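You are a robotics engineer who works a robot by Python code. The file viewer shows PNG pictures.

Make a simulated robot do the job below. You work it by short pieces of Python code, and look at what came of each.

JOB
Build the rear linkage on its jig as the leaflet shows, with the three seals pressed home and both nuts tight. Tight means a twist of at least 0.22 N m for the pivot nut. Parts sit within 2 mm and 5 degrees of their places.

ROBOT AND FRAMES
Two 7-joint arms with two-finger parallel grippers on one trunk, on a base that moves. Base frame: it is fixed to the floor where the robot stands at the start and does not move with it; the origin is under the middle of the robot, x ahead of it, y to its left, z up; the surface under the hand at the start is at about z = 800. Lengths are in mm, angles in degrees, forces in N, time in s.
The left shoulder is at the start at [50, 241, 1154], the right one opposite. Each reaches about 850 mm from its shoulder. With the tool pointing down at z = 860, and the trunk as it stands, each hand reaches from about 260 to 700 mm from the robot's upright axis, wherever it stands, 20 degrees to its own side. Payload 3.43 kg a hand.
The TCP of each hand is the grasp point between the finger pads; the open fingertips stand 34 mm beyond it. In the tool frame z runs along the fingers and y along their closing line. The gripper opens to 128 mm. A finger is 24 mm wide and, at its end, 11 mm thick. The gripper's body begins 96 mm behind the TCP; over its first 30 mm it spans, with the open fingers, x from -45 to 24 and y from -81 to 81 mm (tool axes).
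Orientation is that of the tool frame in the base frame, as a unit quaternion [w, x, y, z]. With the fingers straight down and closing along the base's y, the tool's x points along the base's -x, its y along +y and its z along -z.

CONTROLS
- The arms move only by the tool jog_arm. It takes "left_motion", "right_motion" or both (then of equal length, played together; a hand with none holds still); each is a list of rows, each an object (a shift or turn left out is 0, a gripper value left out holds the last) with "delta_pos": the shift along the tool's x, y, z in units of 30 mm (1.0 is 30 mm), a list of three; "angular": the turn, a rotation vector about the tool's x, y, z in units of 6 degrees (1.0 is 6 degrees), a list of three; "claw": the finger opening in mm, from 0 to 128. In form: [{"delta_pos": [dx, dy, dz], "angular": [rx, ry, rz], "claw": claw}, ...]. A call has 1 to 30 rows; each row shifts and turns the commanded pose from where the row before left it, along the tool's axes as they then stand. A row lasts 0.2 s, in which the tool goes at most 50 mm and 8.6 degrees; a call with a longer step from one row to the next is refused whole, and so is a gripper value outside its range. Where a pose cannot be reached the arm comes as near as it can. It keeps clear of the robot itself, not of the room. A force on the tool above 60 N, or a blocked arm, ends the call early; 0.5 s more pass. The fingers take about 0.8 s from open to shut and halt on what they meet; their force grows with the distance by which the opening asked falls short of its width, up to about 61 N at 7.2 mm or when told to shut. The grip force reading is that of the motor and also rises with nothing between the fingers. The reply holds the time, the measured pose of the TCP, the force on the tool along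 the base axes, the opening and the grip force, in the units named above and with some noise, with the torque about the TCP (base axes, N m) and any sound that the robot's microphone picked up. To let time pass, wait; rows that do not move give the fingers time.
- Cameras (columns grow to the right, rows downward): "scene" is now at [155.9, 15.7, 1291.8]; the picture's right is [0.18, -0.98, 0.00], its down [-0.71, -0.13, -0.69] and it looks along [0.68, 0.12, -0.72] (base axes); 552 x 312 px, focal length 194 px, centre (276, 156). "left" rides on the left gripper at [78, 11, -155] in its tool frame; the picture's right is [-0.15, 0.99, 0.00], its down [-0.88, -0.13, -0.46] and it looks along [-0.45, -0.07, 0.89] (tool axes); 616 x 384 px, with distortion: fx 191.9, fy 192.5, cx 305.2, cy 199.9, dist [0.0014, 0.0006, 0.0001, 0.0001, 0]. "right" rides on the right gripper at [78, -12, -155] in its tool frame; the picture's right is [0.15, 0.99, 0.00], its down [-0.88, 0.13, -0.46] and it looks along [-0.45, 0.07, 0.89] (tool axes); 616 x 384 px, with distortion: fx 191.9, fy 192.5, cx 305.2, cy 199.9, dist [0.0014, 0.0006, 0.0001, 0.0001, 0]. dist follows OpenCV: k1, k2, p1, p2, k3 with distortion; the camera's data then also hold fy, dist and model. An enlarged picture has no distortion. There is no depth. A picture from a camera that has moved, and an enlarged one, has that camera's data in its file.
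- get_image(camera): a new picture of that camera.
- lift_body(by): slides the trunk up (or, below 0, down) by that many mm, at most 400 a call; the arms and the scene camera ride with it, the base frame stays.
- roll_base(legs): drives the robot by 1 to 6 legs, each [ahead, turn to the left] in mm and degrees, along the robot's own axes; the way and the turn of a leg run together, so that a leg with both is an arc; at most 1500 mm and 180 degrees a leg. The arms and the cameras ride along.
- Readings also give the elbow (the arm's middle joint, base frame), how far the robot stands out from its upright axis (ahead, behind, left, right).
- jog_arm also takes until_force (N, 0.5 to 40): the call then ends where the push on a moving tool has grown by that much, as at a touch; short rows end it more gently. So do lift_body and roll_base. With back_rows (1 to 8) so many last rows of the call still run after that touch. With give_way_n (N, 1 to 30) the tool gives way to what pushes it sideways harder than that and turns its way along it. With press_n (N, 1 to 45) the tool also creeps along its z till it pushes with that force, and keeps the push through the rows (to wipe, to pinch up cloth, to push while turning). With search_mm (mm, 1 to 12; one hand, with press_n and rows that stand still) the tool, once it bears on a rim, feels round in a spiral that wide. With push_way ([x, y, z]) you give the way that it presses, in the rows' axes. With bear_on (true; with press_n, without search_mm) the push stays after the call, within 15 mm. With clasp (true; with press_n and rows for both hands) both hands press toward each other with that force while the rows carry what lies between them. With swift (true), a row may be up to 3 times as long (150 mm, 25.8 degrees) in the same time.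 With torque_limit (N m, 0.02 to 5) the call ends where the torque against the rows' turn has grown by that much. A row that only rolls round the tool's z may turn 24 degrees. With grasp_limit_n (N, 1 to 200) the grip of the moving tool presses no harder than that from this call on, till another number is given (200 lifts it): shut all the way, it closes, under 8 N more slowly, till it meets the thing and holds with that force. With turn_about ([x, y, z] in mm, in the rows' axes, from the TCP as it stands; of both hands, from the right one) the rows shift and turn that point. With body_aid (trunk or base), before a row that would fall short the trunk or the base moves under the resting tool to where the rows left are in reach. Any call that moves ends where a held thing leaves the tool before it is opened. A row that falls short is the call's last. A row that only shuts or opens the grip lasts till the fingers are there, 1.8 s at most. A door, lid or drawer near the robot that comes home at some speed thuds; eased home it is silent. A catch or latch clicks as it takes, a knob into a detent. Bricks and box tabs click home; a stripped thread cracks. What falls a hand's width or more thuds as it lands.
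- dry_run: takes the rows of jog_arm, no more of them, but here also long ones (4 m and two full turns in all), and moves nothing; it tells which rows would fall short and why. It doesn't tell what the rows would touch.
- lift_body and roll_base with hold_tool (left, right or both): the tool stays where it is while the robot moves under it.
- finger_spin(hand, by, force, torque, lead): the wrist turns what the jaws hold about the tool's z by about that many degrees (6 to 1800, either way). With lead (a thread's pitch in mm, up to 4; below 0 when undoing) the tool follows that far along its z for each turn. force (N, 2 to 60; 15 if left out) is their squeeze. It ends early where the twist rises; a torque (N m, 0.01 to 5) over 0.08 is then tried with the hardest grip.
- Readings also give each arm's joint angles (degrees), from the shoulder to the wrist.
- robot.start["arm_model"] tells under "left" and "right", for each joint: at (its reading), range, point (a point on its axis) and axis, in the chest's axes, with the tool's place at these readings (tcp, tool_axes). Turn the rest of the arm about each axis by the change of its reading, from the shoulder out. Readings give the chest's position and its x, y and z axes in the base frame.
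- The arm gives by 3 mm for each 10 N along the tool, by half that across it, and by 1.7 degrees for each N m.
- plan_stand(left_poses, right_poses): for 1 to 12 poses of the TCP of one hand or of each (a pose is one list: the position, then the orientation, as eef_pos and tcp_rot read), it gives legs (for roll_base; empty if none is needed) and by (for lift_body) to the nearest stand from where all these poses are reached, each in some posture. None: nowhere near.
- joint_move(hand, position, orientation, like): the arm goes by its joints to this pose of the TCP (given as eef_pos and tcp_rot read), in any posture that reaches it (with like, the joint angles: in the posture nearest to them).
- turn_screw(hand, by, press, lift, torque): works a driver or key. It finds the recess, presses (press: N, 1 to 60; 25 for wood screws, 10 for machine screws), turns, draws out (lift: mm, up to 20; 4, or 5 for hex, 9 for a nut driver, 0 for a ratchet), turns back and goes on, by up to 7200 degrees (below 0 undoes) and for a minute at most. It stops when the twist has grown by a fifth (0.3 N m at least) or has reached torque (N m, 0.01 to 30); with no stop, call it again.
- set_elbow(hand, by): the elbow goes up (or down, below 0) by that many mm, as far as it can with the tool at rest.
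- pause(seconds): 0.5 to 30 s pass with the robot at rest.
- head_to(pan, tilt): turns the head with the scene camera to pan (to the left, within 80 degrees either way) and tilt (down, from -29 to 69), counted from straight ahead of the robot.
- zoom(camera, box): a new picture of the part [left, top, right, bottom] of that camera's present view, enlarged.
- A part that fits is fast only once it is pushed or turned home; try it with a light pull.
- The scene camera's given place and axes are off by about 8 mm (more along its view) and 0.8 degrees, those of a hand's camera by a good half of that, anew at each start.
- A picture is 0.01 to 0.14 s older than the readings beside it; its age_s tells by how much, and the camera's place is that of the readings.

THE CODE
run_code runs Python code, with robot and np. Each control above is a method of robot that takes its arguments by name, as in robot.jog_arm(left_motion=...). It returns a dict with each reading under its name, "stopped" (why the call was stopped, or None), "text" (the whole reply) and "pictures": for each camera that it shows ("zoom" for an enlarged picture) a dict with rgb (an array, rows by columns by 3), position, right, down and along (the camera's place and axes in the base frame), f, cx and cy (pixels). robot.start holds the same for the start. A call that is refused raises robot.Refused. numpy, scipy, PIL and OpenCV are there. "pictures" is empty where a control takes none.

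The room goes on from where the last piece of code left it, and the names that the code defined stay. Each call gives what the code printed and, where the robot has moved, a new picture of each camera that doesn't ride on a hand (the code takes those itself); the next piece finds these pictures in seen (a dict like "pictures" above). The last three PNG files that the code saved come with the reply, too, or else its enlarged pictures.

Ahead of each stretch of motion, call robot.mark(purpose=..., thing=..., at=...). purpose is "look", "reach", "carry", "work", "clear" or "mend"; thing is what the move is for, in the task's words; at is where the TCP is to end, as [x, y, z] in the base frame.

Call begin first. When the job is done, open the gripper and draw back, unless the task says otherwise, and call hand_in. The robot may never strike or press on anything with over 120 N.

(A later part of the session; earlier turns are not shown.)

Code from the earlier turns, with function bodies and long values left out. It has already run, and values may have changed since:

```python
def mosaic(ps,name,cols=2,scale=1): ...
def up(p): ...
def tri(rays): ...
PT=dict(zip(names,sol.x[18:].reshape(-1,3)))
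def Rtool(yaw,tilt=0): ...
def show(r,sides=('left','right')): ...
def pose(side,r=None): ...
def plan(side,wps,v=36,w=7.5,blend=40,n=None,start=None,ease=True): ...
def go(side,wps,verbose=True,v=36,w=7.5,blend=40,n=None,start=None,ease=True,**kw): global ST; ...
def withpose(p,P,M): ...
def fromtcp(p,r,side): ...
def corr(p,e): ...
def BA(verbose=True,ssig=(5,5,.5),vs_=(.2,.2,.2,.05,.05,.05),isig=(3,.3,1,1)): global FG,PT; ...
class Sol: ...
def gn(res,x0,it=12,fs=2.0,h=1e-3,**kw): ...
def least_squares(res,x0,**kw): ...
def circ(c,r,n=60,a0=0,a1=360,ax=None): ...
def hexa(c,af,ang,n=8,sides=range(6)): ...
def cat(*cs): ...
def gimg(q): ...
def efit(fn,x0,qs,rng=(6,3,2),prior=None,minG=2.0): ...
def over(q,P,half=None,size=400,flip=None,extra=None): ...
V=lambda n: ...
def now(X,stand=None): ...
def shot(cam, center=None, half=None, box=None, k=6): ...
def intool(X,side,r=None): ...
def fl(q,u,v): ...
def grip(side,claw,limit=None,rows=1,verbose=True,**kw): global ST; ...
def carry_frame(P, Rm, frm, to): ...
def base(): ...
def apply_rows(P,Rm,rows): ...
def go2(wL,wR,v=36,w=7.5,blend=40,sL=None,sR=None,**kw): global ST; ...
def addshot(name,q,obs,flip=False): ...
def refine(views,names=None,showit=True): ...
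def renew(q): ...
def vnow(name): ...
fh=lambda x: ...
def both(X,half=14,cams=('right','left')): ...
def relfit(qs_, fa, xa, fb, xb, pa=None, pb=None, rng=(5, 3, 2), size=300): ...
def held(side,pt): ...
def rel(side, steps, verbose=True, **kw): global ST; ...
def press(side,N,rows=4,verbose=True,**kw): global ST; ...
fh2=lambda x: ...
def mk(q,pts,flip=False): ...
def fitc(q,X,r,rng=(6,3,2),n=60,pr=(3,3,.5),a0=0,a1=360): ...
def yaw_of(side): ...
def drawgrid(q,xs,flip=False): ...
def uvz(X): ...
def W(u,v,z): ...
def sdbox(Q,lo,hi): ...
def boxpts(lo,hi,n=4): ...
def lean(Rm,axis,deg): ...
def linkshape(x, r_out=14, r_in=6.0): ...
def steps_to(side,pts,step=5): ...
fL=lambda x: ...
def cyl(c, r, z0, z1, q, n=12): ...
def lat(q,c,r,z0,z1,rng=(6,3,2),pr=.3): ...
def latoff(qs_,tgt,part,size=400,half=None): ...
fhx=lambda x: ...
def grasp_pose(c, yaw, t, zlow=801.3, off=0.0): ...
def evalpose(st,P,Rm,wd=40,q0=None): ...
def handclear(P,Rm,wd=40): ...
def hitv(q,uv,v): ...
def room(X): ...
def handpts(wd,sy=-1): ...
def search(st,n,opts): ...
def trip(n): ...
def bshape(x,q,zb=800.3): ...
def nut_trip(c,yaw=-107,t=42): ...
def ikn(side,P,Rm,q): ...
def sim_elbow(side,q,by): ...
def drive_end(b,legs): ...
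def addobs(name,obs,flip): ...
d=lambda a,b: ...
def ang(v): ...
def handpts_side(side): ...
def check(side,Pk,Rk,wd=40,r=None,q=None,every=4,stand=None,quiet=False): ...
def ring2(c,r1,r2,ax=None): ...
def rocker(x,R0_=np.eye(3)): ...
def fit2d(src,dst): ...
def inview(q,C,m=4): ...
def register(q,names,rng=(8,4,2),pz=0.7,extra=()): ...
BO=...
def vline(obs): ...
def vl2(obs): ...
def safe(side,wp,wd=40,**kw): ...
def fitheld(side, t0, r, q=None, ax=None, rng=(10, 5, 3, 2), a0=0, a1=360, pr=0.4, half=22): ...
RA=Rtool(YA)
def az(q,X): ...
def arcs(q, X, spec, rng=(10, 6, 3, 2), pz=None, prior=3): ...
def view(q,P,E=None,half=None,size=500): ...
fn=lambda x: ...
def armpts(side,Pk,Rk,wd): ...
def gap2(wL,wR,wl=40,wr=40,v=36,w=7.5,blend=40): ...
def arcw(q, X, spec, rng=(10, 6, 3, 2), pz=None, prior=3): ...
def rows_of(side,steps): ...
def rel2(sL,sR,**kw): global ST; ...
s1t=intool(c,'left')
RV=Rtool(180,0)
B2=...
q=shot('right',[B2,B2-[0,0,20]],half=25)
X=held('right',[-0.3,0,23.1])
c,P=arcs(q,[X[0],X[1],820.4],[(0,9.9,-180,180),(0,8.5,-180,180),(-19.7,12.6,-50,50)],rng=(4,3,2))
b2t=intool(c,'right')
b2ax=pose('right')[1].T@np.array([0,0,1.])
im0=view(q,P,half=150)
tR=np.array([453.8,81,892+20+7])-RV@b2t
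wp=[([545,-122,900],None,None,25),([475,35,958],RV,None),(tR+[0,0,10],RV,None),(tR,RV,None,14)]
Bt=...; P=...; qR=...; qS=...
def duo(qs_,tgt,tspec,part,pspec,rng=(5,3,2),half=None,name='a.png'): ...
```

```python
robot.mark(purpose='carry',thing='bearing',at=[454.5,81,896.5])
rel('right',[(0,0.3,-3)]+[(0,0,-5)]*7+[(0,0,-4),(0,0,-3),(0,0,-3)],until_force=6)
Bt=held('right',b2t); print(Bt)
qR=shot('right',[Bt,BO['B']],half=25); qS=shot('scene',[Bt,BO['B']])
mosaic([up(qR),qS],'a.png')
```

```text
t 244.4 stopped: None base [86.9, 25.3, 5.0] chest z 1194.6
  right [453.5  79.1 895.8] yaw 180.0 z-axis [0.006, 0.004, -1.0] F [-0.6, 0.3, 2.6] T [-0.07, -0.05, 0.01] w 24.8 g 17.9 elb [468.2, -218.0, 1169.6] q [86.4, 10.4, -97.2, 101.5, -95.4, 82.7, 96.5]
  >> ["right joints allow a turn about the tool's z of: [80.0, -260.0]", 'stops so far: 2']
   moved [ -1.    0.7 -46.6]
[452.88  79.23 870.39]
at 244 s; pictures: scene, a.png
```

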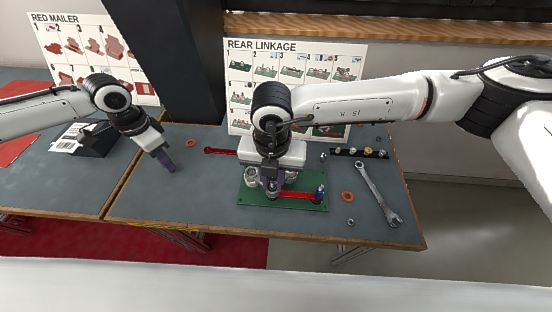

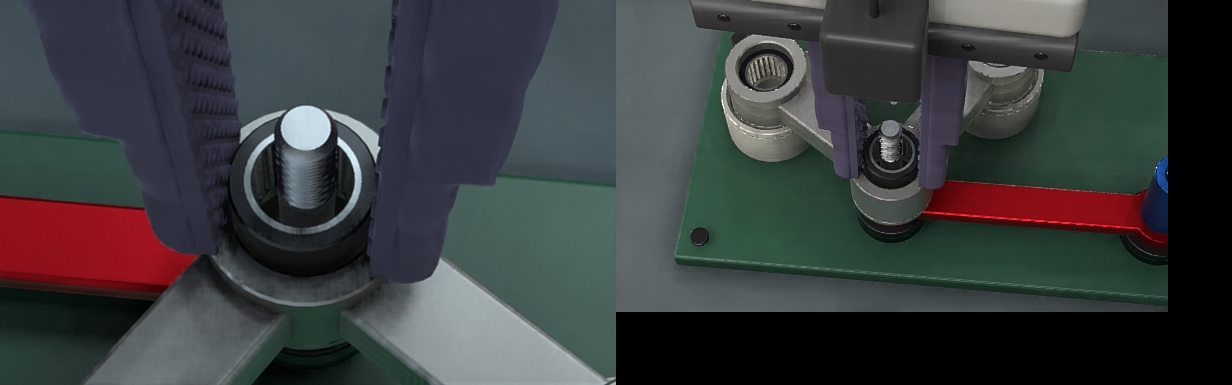

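```python
robot.mark(purpose='clear',thing='bearing',at=[453.5,79.1,896])
grip('right',35)
qR=shot('right',[Bt,BO['B']],half=25); qS=shot('scene',[Bt,BO['B']])
mosaic([up(qR),qS],'a.png')
tL=np.array([493.3,146.5,861.5+30+5])-RA@s1t; print(tL)
wL=[([497,402,900],None,None,25),([494,200,945],RA,None),(tL+[0,0,18],RA,None),(tL,RA,None,14)]
wR=[([454,80,942],None,None,25),([500,40,950],None,None),([600.6,-62.8,900],RV,None),([600.6,-62.8,857],RV,None,14)]
safe('right',wR,wd=35); print(gap2(wL,wR,16,35))
```

```text
t 245.2 stopped: None base [86.9, 25.4, 5.0] chest z 1194.5
  right [454.2  80.9 896.4] yaw 180.0 z-axis [0.008, 0.004, -1.0] F [-0.8, 1.1, 2.1] T [-0.01, 0.01, -0.01] w 34.7 g 0.0 elb [463.6, -217.7, 1173.3] q [86.4, 10.2, -97.3, 101.4, -95.4, 82.7, 96.5]
  >> ["right joints allow a turn about the tool's z of: [80.0, -260.0]", 'stops so far: 2']
[494.84 145.28 922.2 ]
  near: {('fing', 'bench'): (27.0, 11)} q [ 83.  28. -98.  84. -95.  78.  62.]
  dry: every row is in reach 12
gaps [181, 179, 172, 162, 153, 148, 146, 147, 127, 102, 102, 102] every row is in reach
(102, True)
at 245 s; pictures: scene, a.png
```

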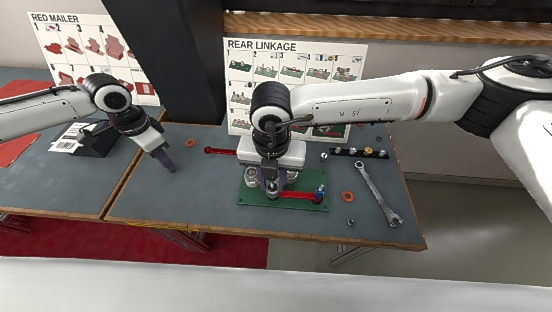

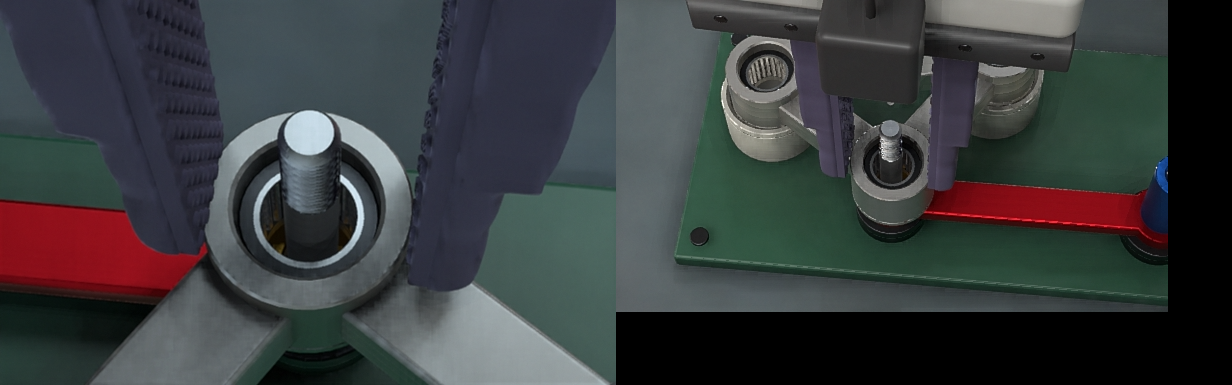

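```python
tL=np.array([493.3,146.5,863+30])-RA@s1t
wL=[([497,402,900],None,None,25),([494,200,945],RA,None),(tL+[0,0,20],RA,None),(tL,RA,None,14)]
wR=[([457,81,940],None,None,25),([505,50,950],None,None),([600.6,-62.8,900],RV,None),([600.6,-62.8,857],RV,None,14)]
print(np.round(plan('right',wR)[1][:5]))
g,ok=gap2(wL,wR,16,35)
if ok and g>40:
    robot.mark(purpose='carry',thing='sleeve',at=tL.round(1).tolist())
    go2(wL,wR)
    St=held('left',s1t); print(St)
    qL=shot('left',[St,BO['A']],half=25); qS=shot('scene',[St,BO['A']]); qR=shot('right',[St,BO['A']])
    P=cat(circ(St,8.2),circ(St-[0,0,30],8.2))[0]; E=cat(circ(BO['A'],18.9),circ(BO['A']-[0,0,4.7],9.9))[0]
    mosaic([view(qL,P,E,170),view(qS,P,E,100),view(qR,P,E,100)],'a.png',3)
```

```text
[[455.  81. 909.]
 [459.  80. 932.]
 [483.  64. 945.]
 [511.  42. 946.]
 [533.  17. 935.]]
gaps [181, 178, 167, 155, 147, 143, 143, 145, 123, 102, 101, 101] every row is in reach
t 248.1 stopped: None base [86.9, 25.3, 5.0] chest z 1194.0
  left [494.4 145.2 916.9] yaw -30.1 z-axis [0.001, 0.002, -1.0] F [0.0, 0.1, -0.5] T [-0.01, 0.02, 0.02] w 15.6 g 16.9 elb [382.0, 422.2, 1150.0] q [81.3, 28.5, -87.3, 105.7, 82.2, -90.7, 42.0]
  right [599.9 -63.6 855.8] yaw -179.9 z-axis [-0.004, -0.0, -1.0] F [0.1, -0.6, 0.4] T [-0.01, 0.0, 0.03] w 34.5 g 0.1 elb [446.2, -313.0, 1154.9] q [82.6, 28.2, -97.8, 84.5, -95.3, 78.3, 62.0]
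  >> ["left joints allow a turn about the tool's z of: [210.0, -130.0]", "right joints allow a turn about the tool's z of: [110.0, -230.0]", 'stops so far: 2']
   err left [-0.44 -0.08 -1.8 ] [ 0.11 -0.03 -0.13]
   err right [-0.7 -0.8 -1.2] [0.   0.23 0.11]
[492.88 146.48 891.2 ]
at 248 s; pictures: scene, a.png
```

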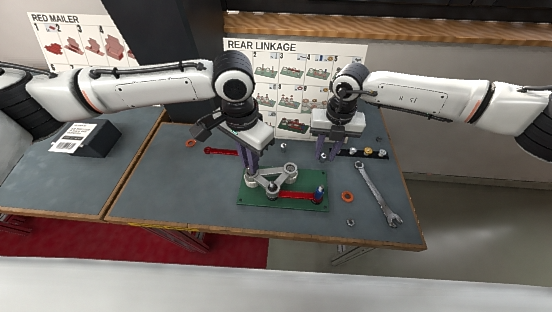

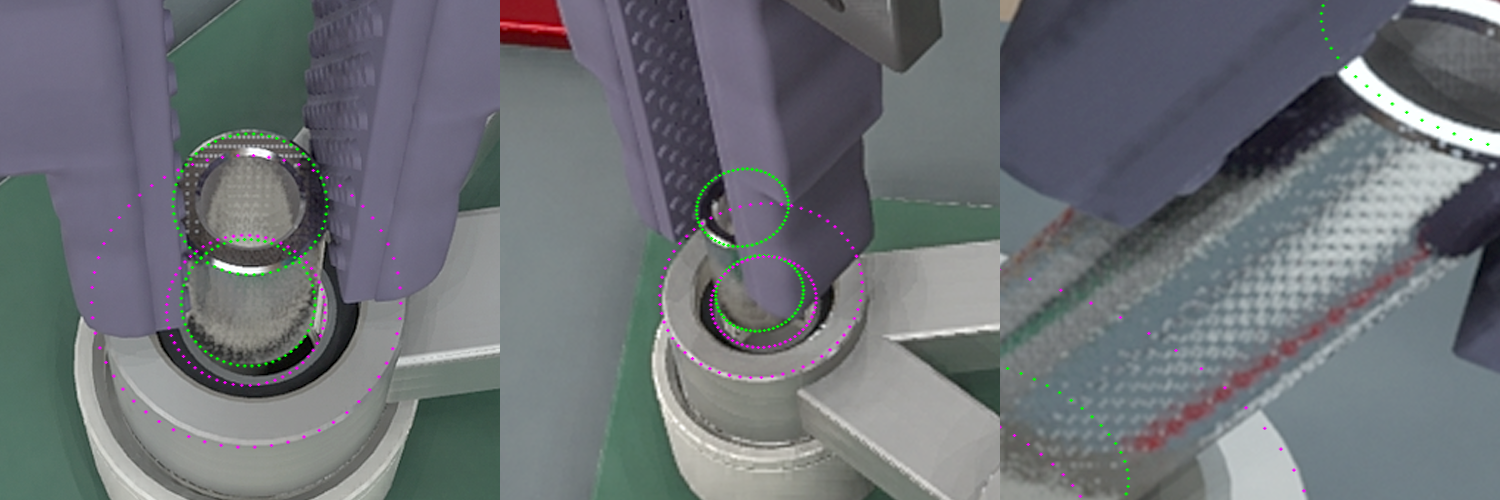

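```python
ca,Pa=arcs(qL,[493.0,146.6,861.5],[(0,18.8,-40,70),(0,13.1,-50,80),(-4.8,9.9,-50,70)],rng=(6,4,2))
cb,Pb=arcs(qL,St,[(0,8.3,130,230),(0,8.3,-50,50),(0,5.6,-180,180),(-29.6,8.3,-60,60)],rng=(4,3,2))
print(cb-ca)
qR=shot('right',[St,BO['A']-[0,0,20]],half=25)
mosaic([view(qL,Pb,Pa,130,700),view(qR,cat(circ(St,8.3),circ(St-[0,0,30],8.3))[0],E,260,700)],'a.png',2)
```

```text
left az 140 [493.06 145.4  861.5 ] n 65 med 0.16
left az 140 [492.96 146.36 891.2 ] n 132 med 0.77
[-0.1   0.95 29.7 ]
at 248 s; pictures: a.png
```

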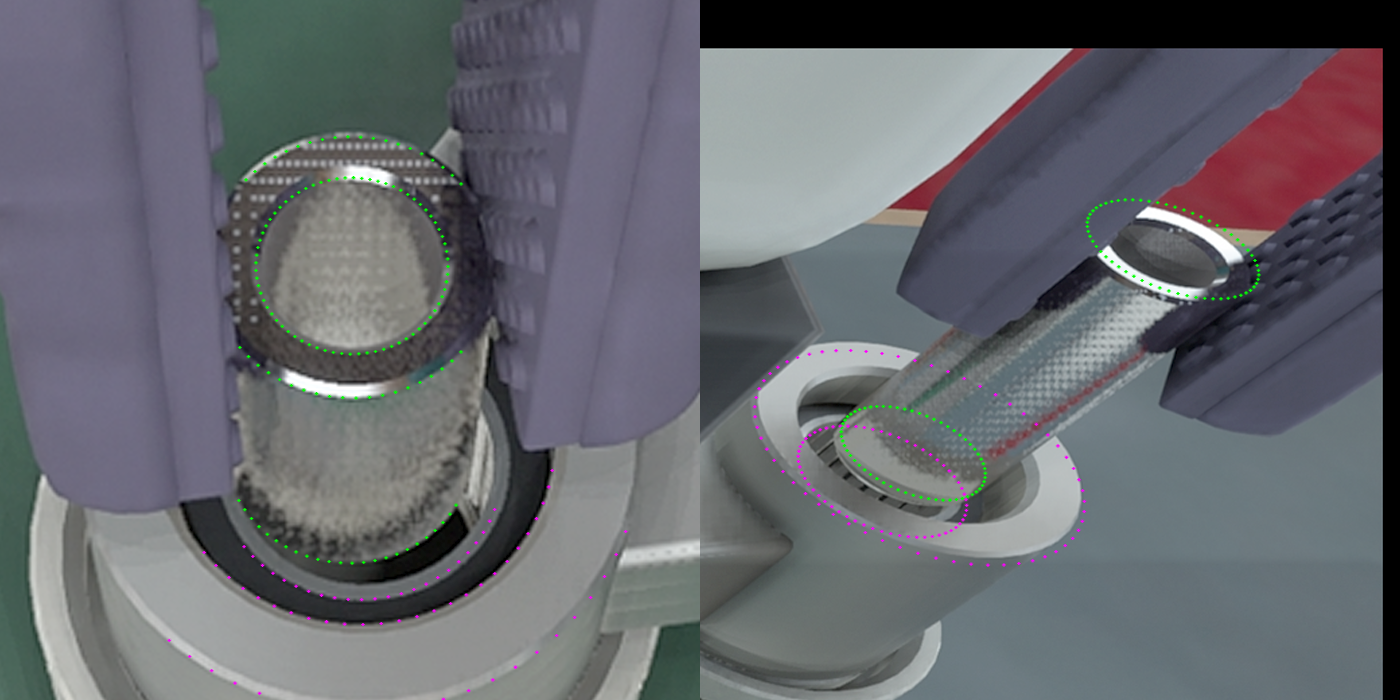

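```python
Sb=St-[0,0,29.6]
rays=[];ims=[]
for q,ts,ps in ((qL,[(0,18.8,-40,70),(0,13.1,-50,80)],[(0,8.3,-65,65)]),(qR,[(0,18.8,-80,120),(0,13.1,-90,90)],[(0,8.3,-75,75)])):
    ca,Pa=arcs(q,[493.0,146,861.5],ts,rng=(8,5,3,2)); cb,Pb=arcs(q,Sb,ps,rng=(6,3,2)); d=cb-q['position']; rays.append((cb-ca,d/np.linalg.norm(d))); print(cb-ca); ims.append(view(q,Pb,Pa,130 if q is qL else 170))
print(tri(rays))
SL3=np.array([600.6,-62.8,830.3]); q3=shot('right',[SL3,SL3-[0,0,30]],half=22)
SLS=[(0,8.3,130,230),(0,8.3,-50,50),(0,5.6,-180,180),(-29.6,8.3,-60,60)]
c,P=arcs(q3,SL3,SLS,rng=(12,6,3,2)); print(intool(c,'right')); ims.append(view(q3,P,half=130))
mosaic(ims,'a.png',3)
```

```text
left az 140 [493.08 145.43 861.5 ] n 43 med 0.09
left az 140 [492.95 146.44 861.6 ] n 22 med 0.23
[-0.13  1.01  0.1 ]
right az -47 [492.2  146.42 861.5 ] n 72 med 0.36
right az -47 [492.53 146.59 861.6 ] n 26 med 0.35
[0.33 0.17 0.1 ]
(array([-0.1 ,  0.82, -0.31]), [0.12805016159402946, 0.12805016159402935])
right az 10 [600.73 -62.34 830.3 ] n 123 med 0.37
[ 0.94 -1.26 25.5 ]
at 248 s; pictures: a.png
```

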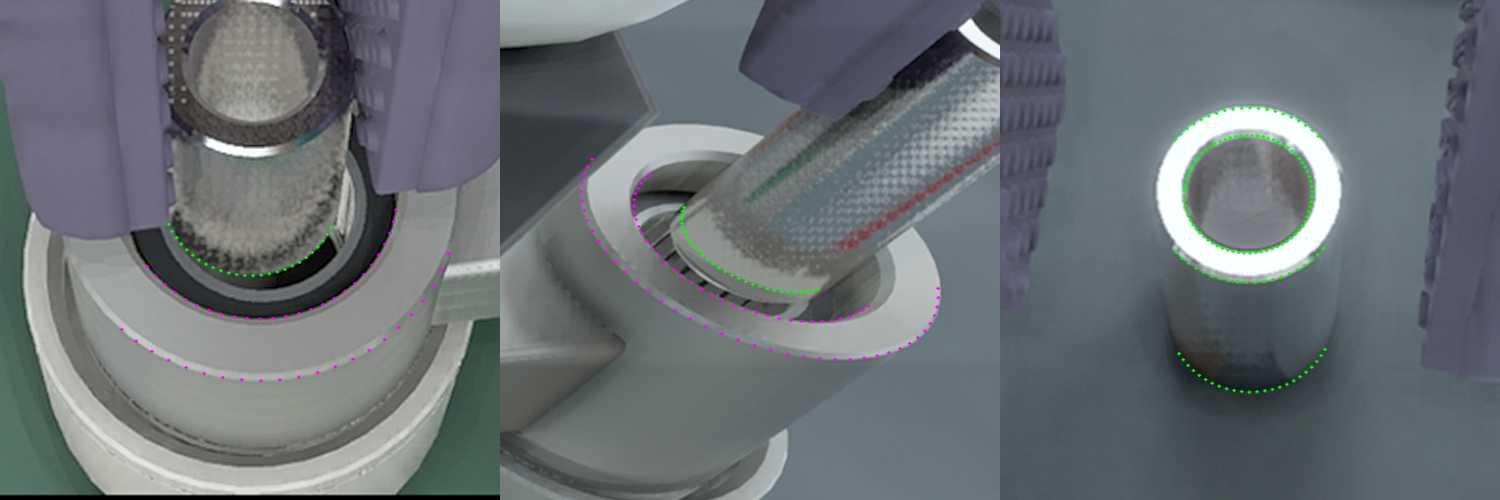

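```python
robot.mark(purpose='carry',thing='sleeve',at=[494.1,144.6,897])
rel('left',[(-0.4,-0.6,-1.5),(0,0,-2),(0,0,-2),(0,0,-3),(0,0,-4),(0,0,-4),(0,0,-4)],until_force=5)
St=held('left',s1t); print(St)
qL=shot('left',[St,BO['A']],half=25); qR=shot('right',[St,BO['A']-[0,0,20]],half=25)
mosaic([up(qL),up(qR)],'a.png')
```

```text
t 249.5 stopped: stopped in row 5 (left hand): the force on the tool changed by as much as was asked; the commanded pose now lies on the row's line, as far along as the tool got base [86.9, 25.3, 5.0] chest z 1193.9
  left [493.9 145.3 914.2] yaw -30.1 z-axis [0.002, 0.001, -1.0] F [-0.1, 0.0, 0.1] T [-0.02, 0.0, -0.01] w 15.6 g 17.0 elb [383.0, 425.5, 1152.0] q [81.0, 28.6, -87.3, 105.7, 81.8, -90.5, 41.9]
  >> ["left joints allow a turn about the tool's z of: [210.0, -130.0]", 'stops so far: 2', "stopped in row 5 (left hand): the force on the tool changed by as much as was asked; the commanded pose now lies on the row's line, as far along as the tool got"]
   moved [-0.5  0.1 -2.7]
[492.43 146.56 888.5 ]
at 250 s; pictures: scene, a.png
```

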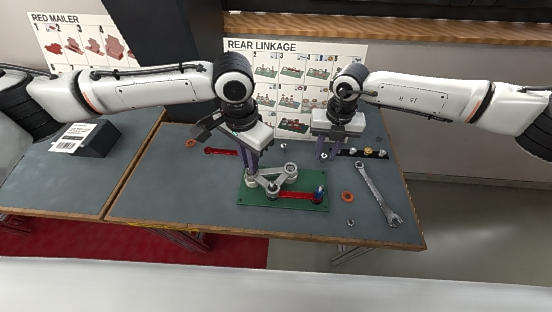

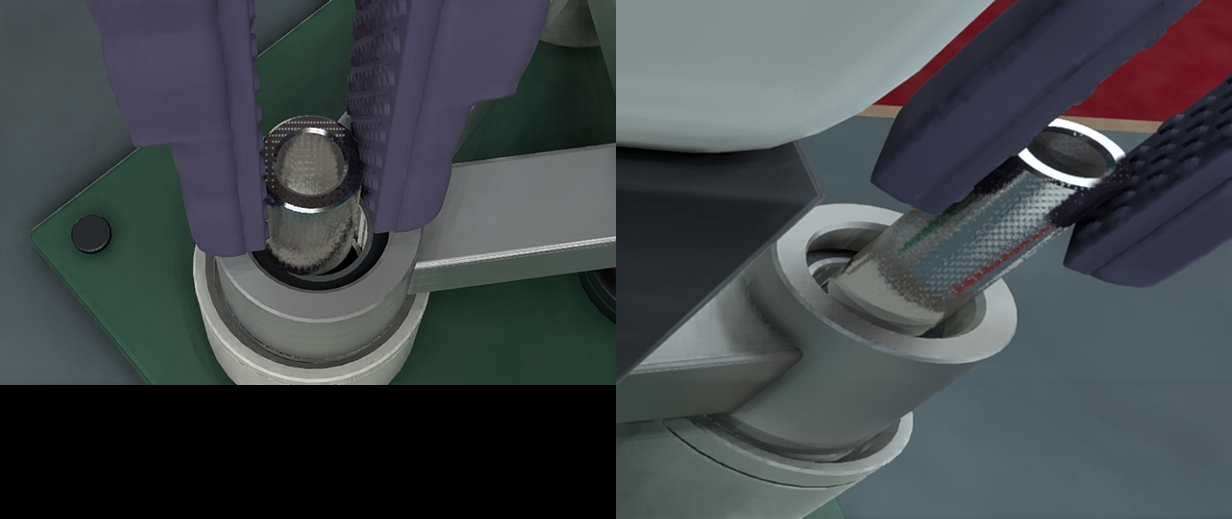

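```python
Sb=St-[0,0,29.6]
ca,Pa=arcs(qL,[492.7,145.6,861.5],[(0,18.8,-40,70),(0,13.1,-50,80)],rng=(8,5,3,2)); cb,Pb=arcs(qL,Sb,[(0,8.3,-60,85)],rng=(6,3,2)); cc,Pc=arcs(qL,[492.7,145.6,856.8],[(0,8.6,-10,100),(0,9.9,-10,100)],rng=(4,2))
ct,Pt=arcs(qL,St,SLS[:3],rng=(5,3,2))
print(cb-ca,cb-cc,ct-ca)
im=view(qL,np.vstack([Pb,Pt]),np.vstack([Pa,Pc]),110,800); im2=view(qL,Pb[:1]*0+St-[0,0,15],None,110,800)
mosaic([im,im2],'a.png')
```

```text
left az 140 [492.61 144.6  861.5 ] n 43 med 0.08
left az 140 [492.48 145.78 858.9 ] n 25 med 0.65
left az 140 [492.76 145.42 856.8 ] n 34 med 0.72
left az 140 [492.53 146.31 888.5 ] n 108 med 0.95
[-0.13  1.18 -2.6 ] [-0.29  0.36  2.1 ] [-0.08  1.71 27.  ]
at 250 s; pictures: a.png
```

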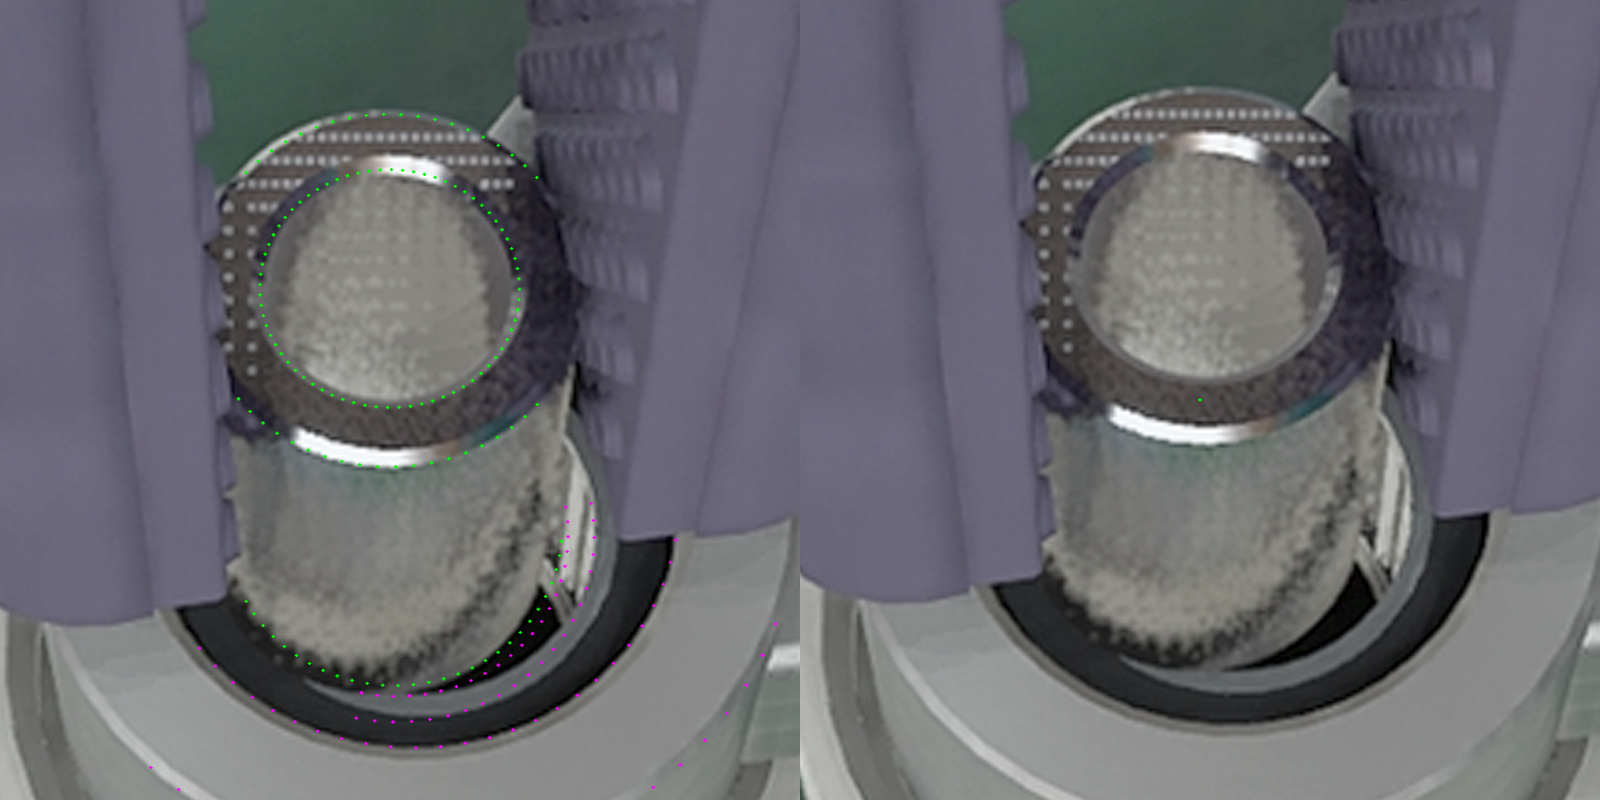

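```python
robot.mark(purpose='carry',thing='sleeve',at=[494.0,143.7,897])
rel('left',[(0.1,-1.6,0)])
St=held('left',s1t); qL=shot('left',[St,BO['A']],half=25)
ca,Pa=arcs(qL,[492.7,145.0,861.5],[(0,18.8,-40,70),(0,13.1,-50,80)],rng=(8,5,3,2)); ct,Pt=arcs(qL,St,SLS,rng=(5,3,2)); print(ct-ca)
mosaic([view(qL,Pt,Pa,110,700)],'a.png',1)
```

```text
t 250.0 stopped: None base [86.9, 25.3, 5.0] chest z 1194.0
  left [493.7 144.1 913.7] yaw -30.1 z-axis [0.002, 0.001, -1.0] F [-0.9, -0.4, -0.3] T [0.03, -0.02, -0.02] w 15.6 g 17.1 elb [384.9, 424.1, 1152.3] q [81.0, 28.4, -87.3, 105.6, 81.8, -90.5, 42.0]
  >> ["left joints allow a turn about the tool's z of: [210.0, -130.0]", 'stops so far: 2']
   moved [-0.2 -1.2 -0.5]
left az 140 [492.26 144.24 861.5 ] n 44 med 0.12
left az 140 [492.38 145.18 888.  ] n 132 med 0.98
[ 0.12  0.94 26.5 ]
at 250 s; pictures: scene, a.png
```

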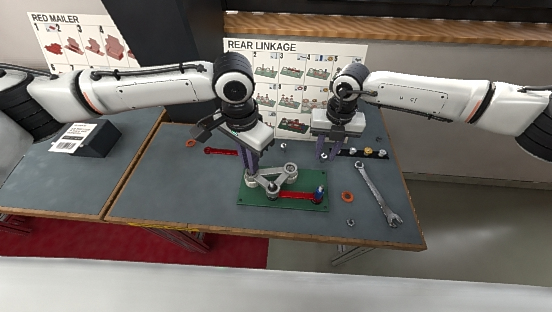

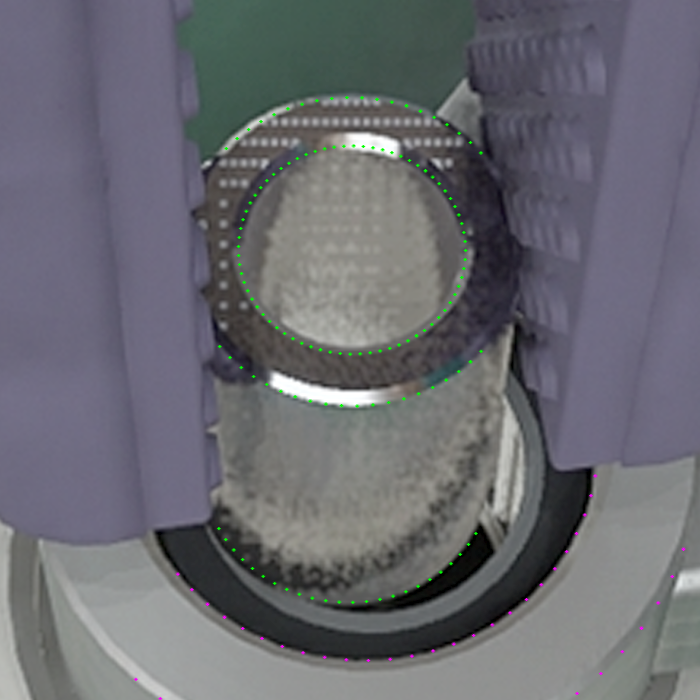

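```python
rel('left',[(-0.2,-1.1,0),(0,0,-1),(0,0,-1.5),(0,0,-2),(0,0,-4),(0,0,-4),(0,0,-4)],until_force=6)
St=held('left',s1t); print(St)
qL=shot('left',[St,BO['A']],half=25); qR=shot('right',[St,BO['A']-[0,0,20]],half=25)
mosaic([up(qL),up(qR)],'a.png')
```

```text
t 251.8 stopped: None base [86.9, 25.3, 5.0] chest z 1194.0
  left [494.3 142.8 899.1] yaw -30.1 z-axis [0.001, 0.002, -1.0] F [-0.9, 1.0, -0.1] T [0.04, 0.03, 0.02] w 15.6 g 16.9 elb [386.3, 421.4, 1144.7] q [79.4, 28.0, -88.3, 104.9, 80.0, -89.3, 41.8]
  >> ["left joints allow a turn about the tool's z of: [210.0, -130.0]", 'stops so far: 2']
   moved [  0.6  -1.3 -14.6]
[492.78 144.08 873.4 ]
at 252 s; pictures: scene, a.png
```

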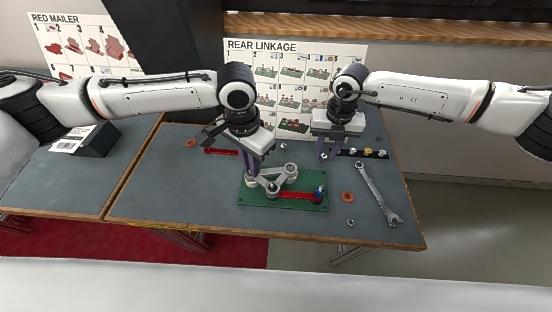

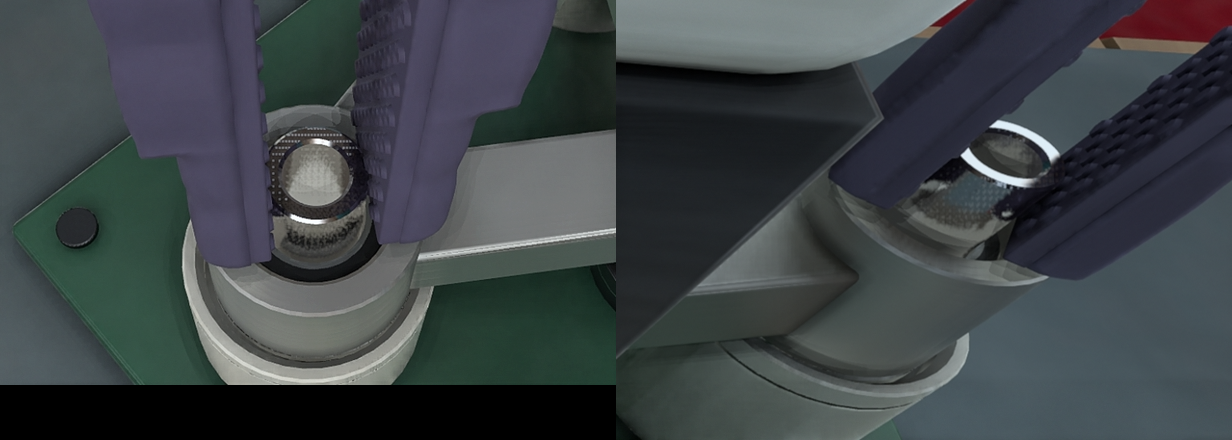

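```python
robot.mark(purpose='clear',thing='sleeve',at=[494.3,142.8,899.1])
ST=robot.jog_arm(left_motion=[dict(claw=30)],right_motion=[dict(claw=0)],grasp_limit_n=20); show(ST)
qL=shot('left',[St,BO['A']],half=25); qR=shot('right',[St,BO['A']-[0,0,20]],half=25)
q3=shot('right',[SL3,SL3-[0,0,30]],half=22)
c,P=arcs(q3,[*held('right',[0.9,0,25.5])[:2],830.3],SLS,rng=(8,5,3,2)); s3t=intool(c,'right'); print(s3t)
ca,Pa=arcs(qL,[492.7,144.2,861.5],[(0,18.8,-40,40),(0,18.8,140,220),(0,13.1,-50,50)],rng=(8,5,3,2))
fn=lambda x:cat(circ([ca[0],ca[1],x[0]],5.6),circ([ca[0],ca[1],x[0]],8.3))
print(efit(fn,[864.3],[qL],rng=(8,4,2),prior=[3]),efit.info)
mosaic([up(qL),up(qR),view(q3,P,half=130),view(qL,Pa,half=150)],'a.png')
```

```text
t 253.6 stopped: None base [86.9, 25.3, 5.0] chest z 1194.0
  left [494.8 143.7 898.4] yaw -30.1 z-axis [0.001, 0.002, -1.0] F [0.6, -0.1, 0.8] T [-0.01, 0.0, 0.0] w 30.0 g 0.0 elb [383.4, 422.7, 1143.7] q [79.3, 28.0, -88.4, 104.8, 79.9, -89.2, 41.8]
  right [600.  -63.7 855.8] yaw -179.9 z-axis [-0.004, -0.0, -1.0] F [0.1, -0.4, 0.5] T [-0.04, -0.02, 0.02] w 16.2 g 16.7 elb [446.2, -313.0, 1154.9] q [82.6, 28.2, -97.8, 84.5, -95.4, 78.3, 62.0]
  >> ["left joints allow a turn about the tool's z of: [210.0, -130.0]", "right joints allow a turn about the tool's z of: [110.0, -230.0]", 'stops so far: 2']
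right az 11 [600.88 -63.59 830.3 ] n 114 med 0.27
[ 0.98 -0.1  25.5 ]
left az 139 [493.32 145.52 861.5 ] n 51 med 0.44
[865.34] n 100 med 0.90
at 254 s; pictures: scene, a.png
```

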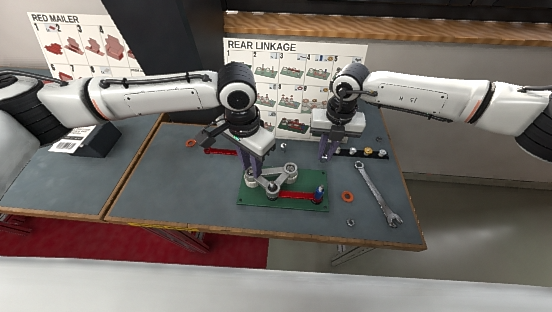

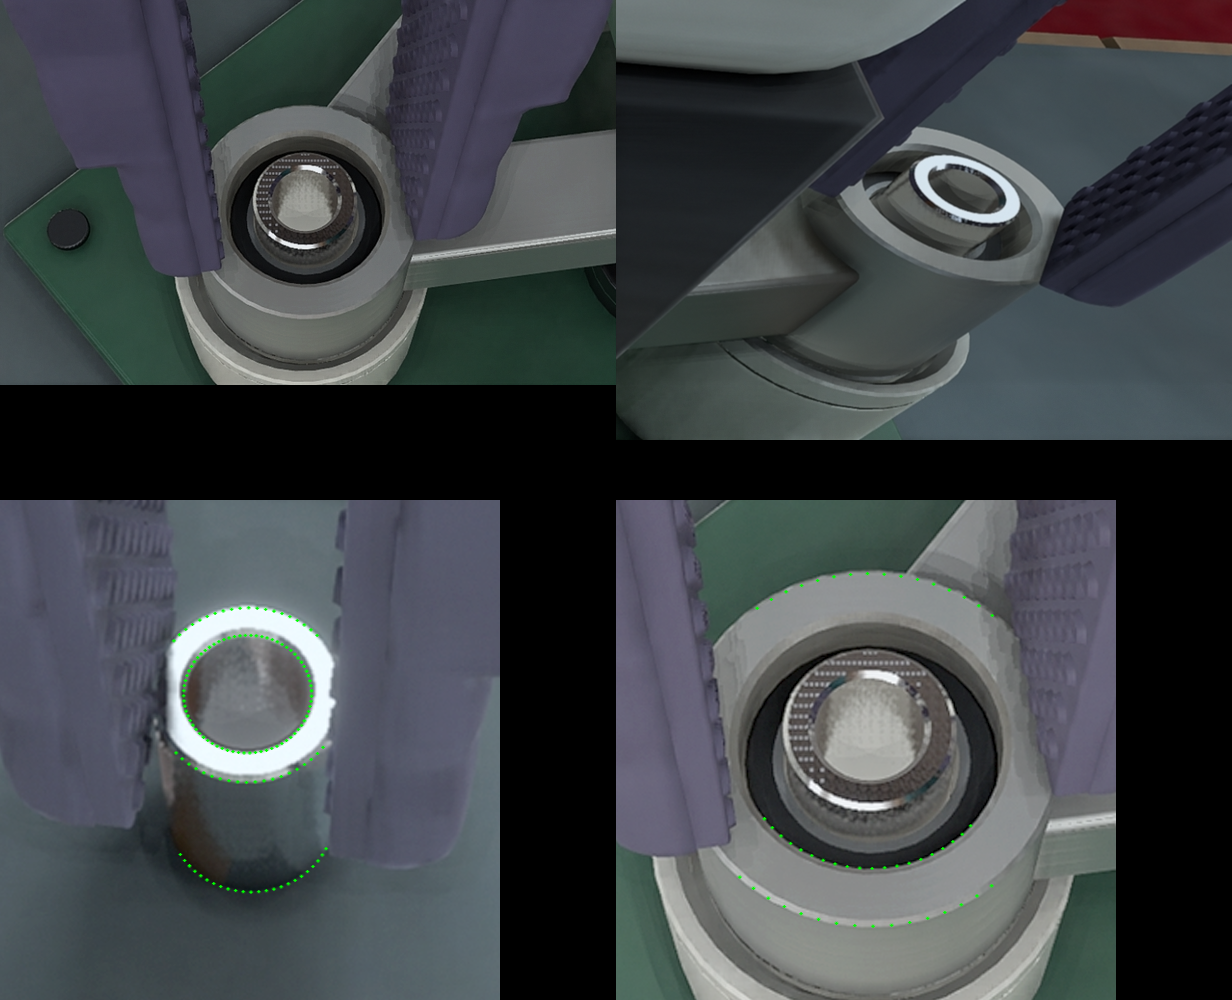

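```python
tR=np.array([520.9,40.1,864+30])-RV@s3t; print(tR)
wR=[([598,-61,905],None,None,25),([530,28,948],RV,None),(tR+[0,0,18],RV,None),(tR,RV,None,14)]
wL=[([496,150,925],None,46,20),([600,370,895],RA,None),([609.8,391.1,865],RA,None),([609.8,391.1,840],RA,None,14)]
safe('left',wL,wd=46)
g,ok=gap2(wL,wR,46,16)
if ok and g>40:
    robot.mark(purpose='carry',thing='sleeve',at=tR.round(1).tolist())
    go2(wL,wR)
    St=held('right',s3t); print(St)
    qR=shot('right',[St,BO['C']],half=25); qS=shot('scene',[St,BO['C']])
    P=cat(circ(St,8.2),circ(St-[0,0,30],8.2))[0]; E=cat(circ(BO['C'],18.9),circ(BO['C']-[0,0,4.7],9.9))[0]
    S1=np.array([609.8,391.1,806.3]); q1=shot('left',[S1],half=28)
    mosaic([view(qR,P,E,170),view(qS,P,E,100),view(q1,ring2(S1,16,8.75)[0],None,170)],'a.png',3)
```

```text
[519.92  40.   919.5 ]
  near: {('fing', 'bench'): (10.0, 12)} q [ 75.  43. -87.  70.  82. -79.  -7.]
  dry: every row is in reach 13
gaps [102, 108, 122, 134, 143, 156, 170, 185, 201, 213, 216, 217, 217] every row is in reach
t 256.6 stopped: None base [86.9, 25.3, 5.0] chest z 1194.2
  left [607.7 391.1 838.4] yaw -29.7 z-axis [-0.002, 0.001, -1.0] F [0.8, 0.3, 0.1] T [-0.01, 0.0, -0.04] w 45.8 g 0.1 elb [332.1, 489.0, 1133.6] q [75.2, 43.4, -87.4, 70.8, 82.4, -79.5, -6.7]
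  right [521.   40.7 918.4] yaw -179.9 z-axis [-0.004, -0.0, -1.0] F [-0.5, 0.5, -0.5] T [0.0, 0.0, -0.01] w 16.2 g 16.7 elb [460.5, -253.1, 1180.9] q [87.8, 16.7, -94.4, 94.5, -92.3, 85.2, 82.6]
  >> ["left joints allow a turn about the tool's z of: [160.0, -180.0]", "right joints allow a turn about the tool's z of: [90.0, -250.0]", 'stops so far: 2']
   err left [-2.1  0.  -1.6] [0.03 0.11 0.34]
   err right [ 1.08  0.7  -1.1 ] [0.   0.23 0.11]
[521.88  40.81 892.9 ]
at 257 s; pictures: scene, a.png
```

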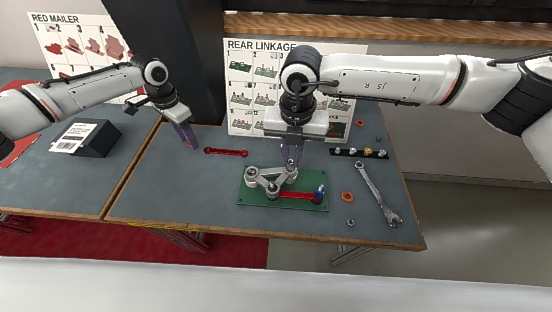

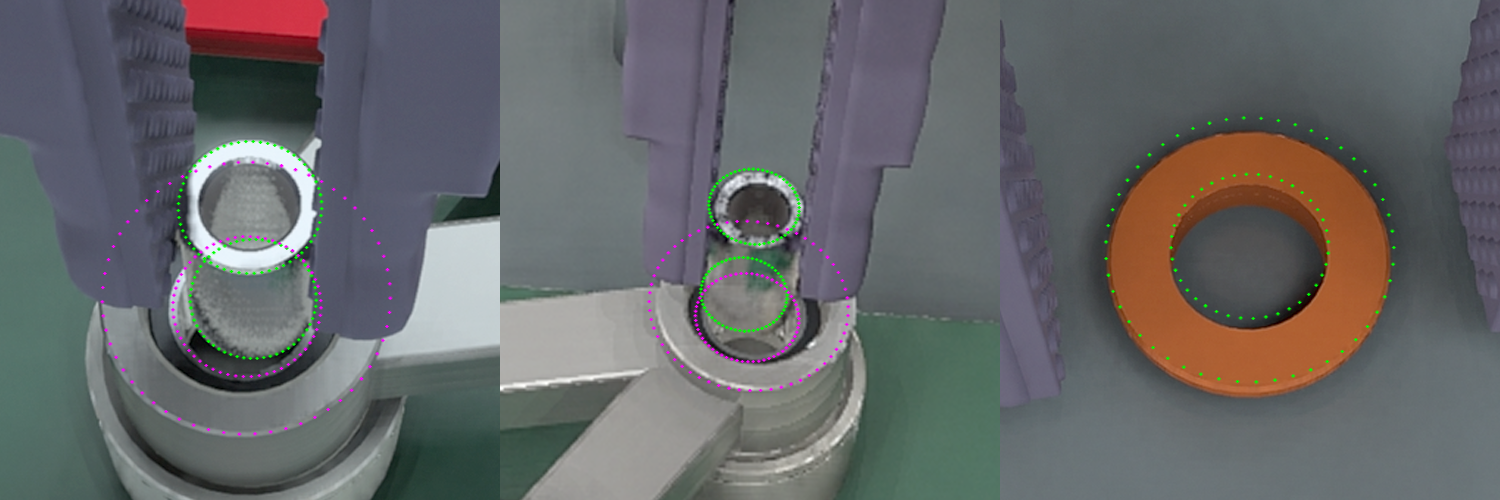

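```python
def sleeve_off(qs_,boss,St,ts,half=130):
    rays=[];ims=[]
    for q in qs_:
        ca,Pa=arcs(q,boss,ts,rng=(8,5,3,2)); cb,Pb=arcs(q,St,SLS[:3],rng=(8,5,3,2)); d=cb-q['position']; rays.append((cb-ca,d/np.linalg.norm(d))); print('  ',cb-ca)
        ims.append(view(q,np.vstack([Pb,circ(cb-[0,0,29.6],8.3,20,az(q,cb)-70,az(q,cb)+70)[0]]),Pa,half if q['cam']!='scene' else half*.6))
    o=tri(rays) if len(rays)>1 else (rays[0][0],0); print('offset',o); return o[0],ims
o,ims=sleeve_off([qR,qS],BO['C'],St,[(0,18.8,-75,75),(0,13.1,-75,75)])
def sealfit(q,X,pz=2.0):
    return arcs(q,X,[(0,8.75,-180,180),(0,15.9,110,250),(-1.2,16,-70,70),(-6,8.75,140,220)],rng=(14,8,4,2),pz=pz)
c,P=sealfit(q1,S1+[-1,1,0]); print(intool(c,'left')); ims.append(view(q1,P,half=150))
qS1=shot('scene',[S1]); c2,P2=arcs(qS1,S1,[(0,8.75,-180,180),(0,15.9,110,250)],rng=(6,4,2)); ims.append(view(qS1,P2,half=80))
mosaic(ims,'a.png',2)
```

```text
right az 11 [521.2   39.33 861.29] n 56 med 0.25
right az 11 [521.94  40.74 892.9 ] n 88 med 0.27
   [ 0.73  1.4  31.61]
scene az 180 [520.73  38.52 861.29] n 60 med 0.24
scene az 180 [521.18  39.86 892.9 ] n 110 med 0.45
   [ 0.45  1.34 31.61]
offset (array([ 0.62,  1.36, 31.34]), [0.020880332970697062, 0.020880332970696924])
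left az 141 [609.43 391.54 804.51] n 144 med 0.49
[-1.35  1.26 33.89]
scene az -138 [609.74 391.74 806.3 ] n 55 med 0.31
at 257 s; pictures: a.png
```

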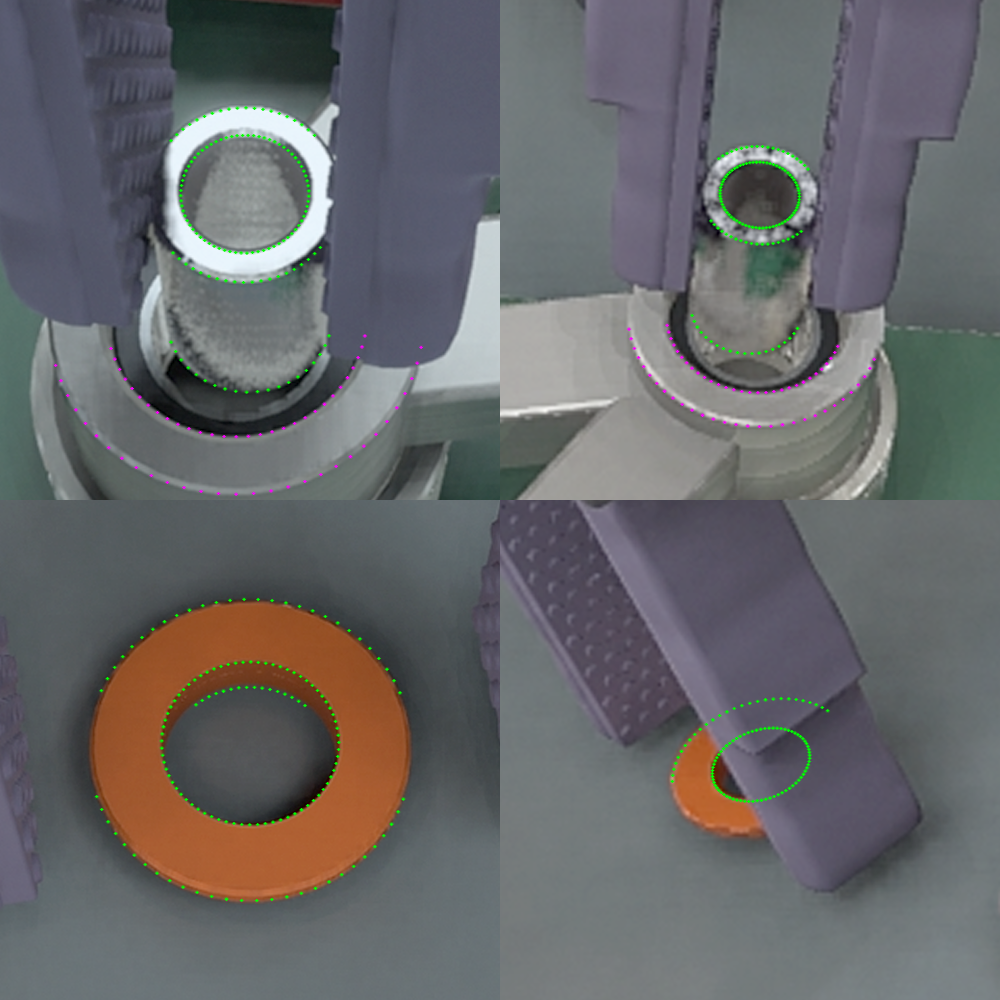

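```python
rel2([(0.7,0.3,-2),(0,0,-2.3)],[(-0.2,-1.5,-2),(0,0,-2.5)],until_force=6)
St=held('right',s3t); qR=shot('right',[St,BO['C']],half=25); qS=shot('scene',[St,BO['C']])
o,ims=sleeve_off([qR,qS],BO['C']+[0,-.7,0],St,[(0,18.8,-75,75),(0,13.1,-75,75)])
q1=shot('left',[S1],half=28); c,P=sealfit(q1,c); print(intool(c,'left')); ims.append(view(q1,P,half=190))
mosaic(ims,'a.png',3)
```

```text
t 257.5 stopped: None base [86.9, 25.3, 5.0] chest z 1194.2
  left [608.7 391.7 836.7] yaw -29.7 z-axis [-0.002, 0.001, -1.0] F [-0.3, -0.6, 0.2] T [0.04, 0.05, -0.02] w 45.8 g 0.0 elb [330.0, 486.9, 1135.5] q [74.9, 43.1, -87.4, 70.2, 82.3, -79.1, -6.9]
  right [518.2  38.5 913.8] yaw -179.9 z-axis [-0.004, -0.0, -1.0] F [1.0, -0.2, -0.2] T [0.0, -0.01, 0.02] w 16.2 g 16.9 elb [463.7, -255.6, 1177.3] q [87.4, 17.0, -94.7, 94.6, -92.7, 84.8, 82.5]
  >> ["left joints allow a turn about the tool's z of: [160.0, -180.0]", "right joints allow a turn about the tool's z of: [90.0, -250.0]", 'stops so far: 2']
   moved [('left', array([ 1. ,  0.6, -1.7])), ('right', array([-2.8, -2.2, -4.6]))]
right az 10 [518.42  38.29 861.29] n 56 med 0.25
right az 11 [519.08  38.53 888.3 ] n 89 med 0.32
   [ 0.66  0.25 27.01]
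scene az 179 [520.79  38.5  861.29] n 60 med 0.20
scene az 179 [521.55  38.65 888.3 ] n 109 med 0.46
   [ 0.76  0.14 27.01]
offset (array([ 0.7 ,  0.2 , 27.09]), [0.05456857422396933, 0.05456857422396962])
left az 140 [609.38 392.23 806.27] n 144 med 0.49
[-0.39  0.81 30.43]
at 258 s; pictures: scene, a.png
```

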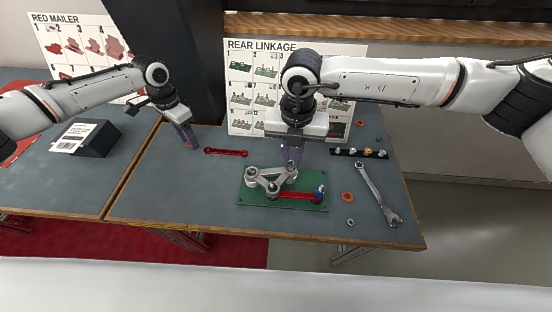

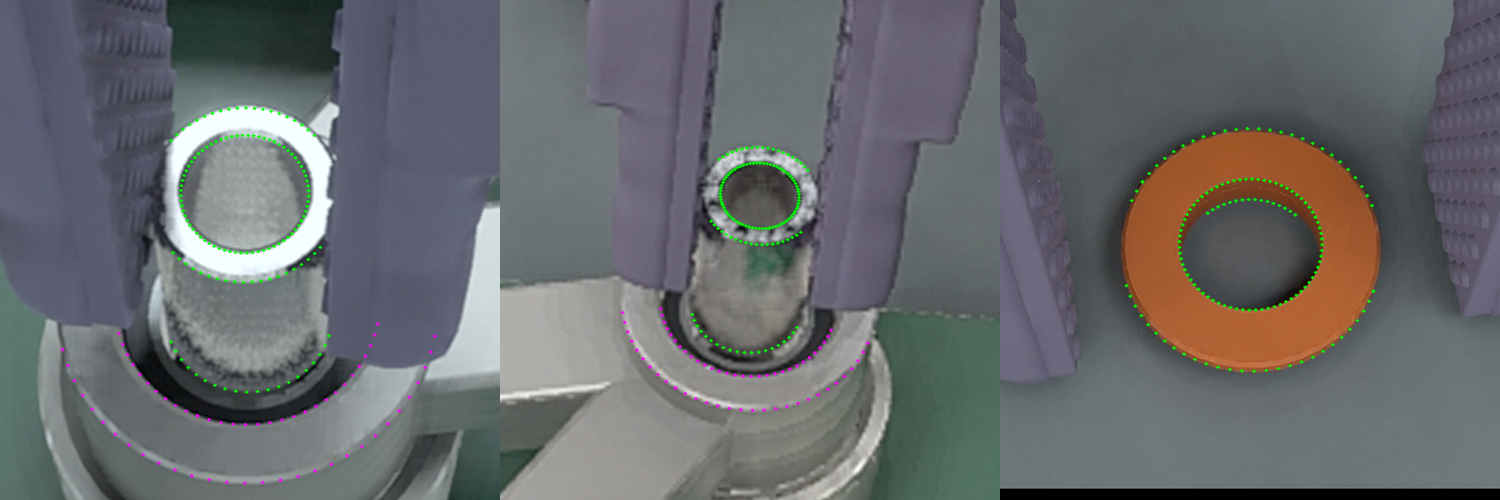

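```python
rel('right',[(-0.8,-0.2,-0.3),(0,0,-1.5),(0,0,-2),(0,0,-4),(0,0,-4),(0,0,-4.5)],until_force=6)
St=held('right',s3t); qR=shot('right',[St,BO['C']],half=25); qS=shot('scene',[St,BO['C']]); mosaic([up(qR),qS],'a.png')
```

```text
t 258.9 stopped: stopped in row 5 (right hand): the force on the tool changed by as much as was asked; the commanded pose now lies on the row's line, as far along as the tool got base [86.9, 25.3, 5.0] chest z 1194.1
  right [519.4  38.7 912.9] yaw -179.9 z-axis [-0.004, -0.0, -1.0] F [0.4, -0.2, 0.1] T [0.06, 0.02, -0.01] w 16.2 g 16.9 elb [464.6, -253.9, 1178.7] q [87.3, 17.0, -94.7, 94.9, -92.9, 84.8, 82.8]
  >> ["right joints allow a turn about the tool's z of: [90.0, -250.0]", 'stops so far: 2', "stopped in row 5 (right hand): the force on the tool changed by as much as was asked; the commanded pose now lies on the row's line, as far along as the tool got"]
   moved [ 1.2  0.2 -0.9]
at 259 s; pictures: scene, a.png
```

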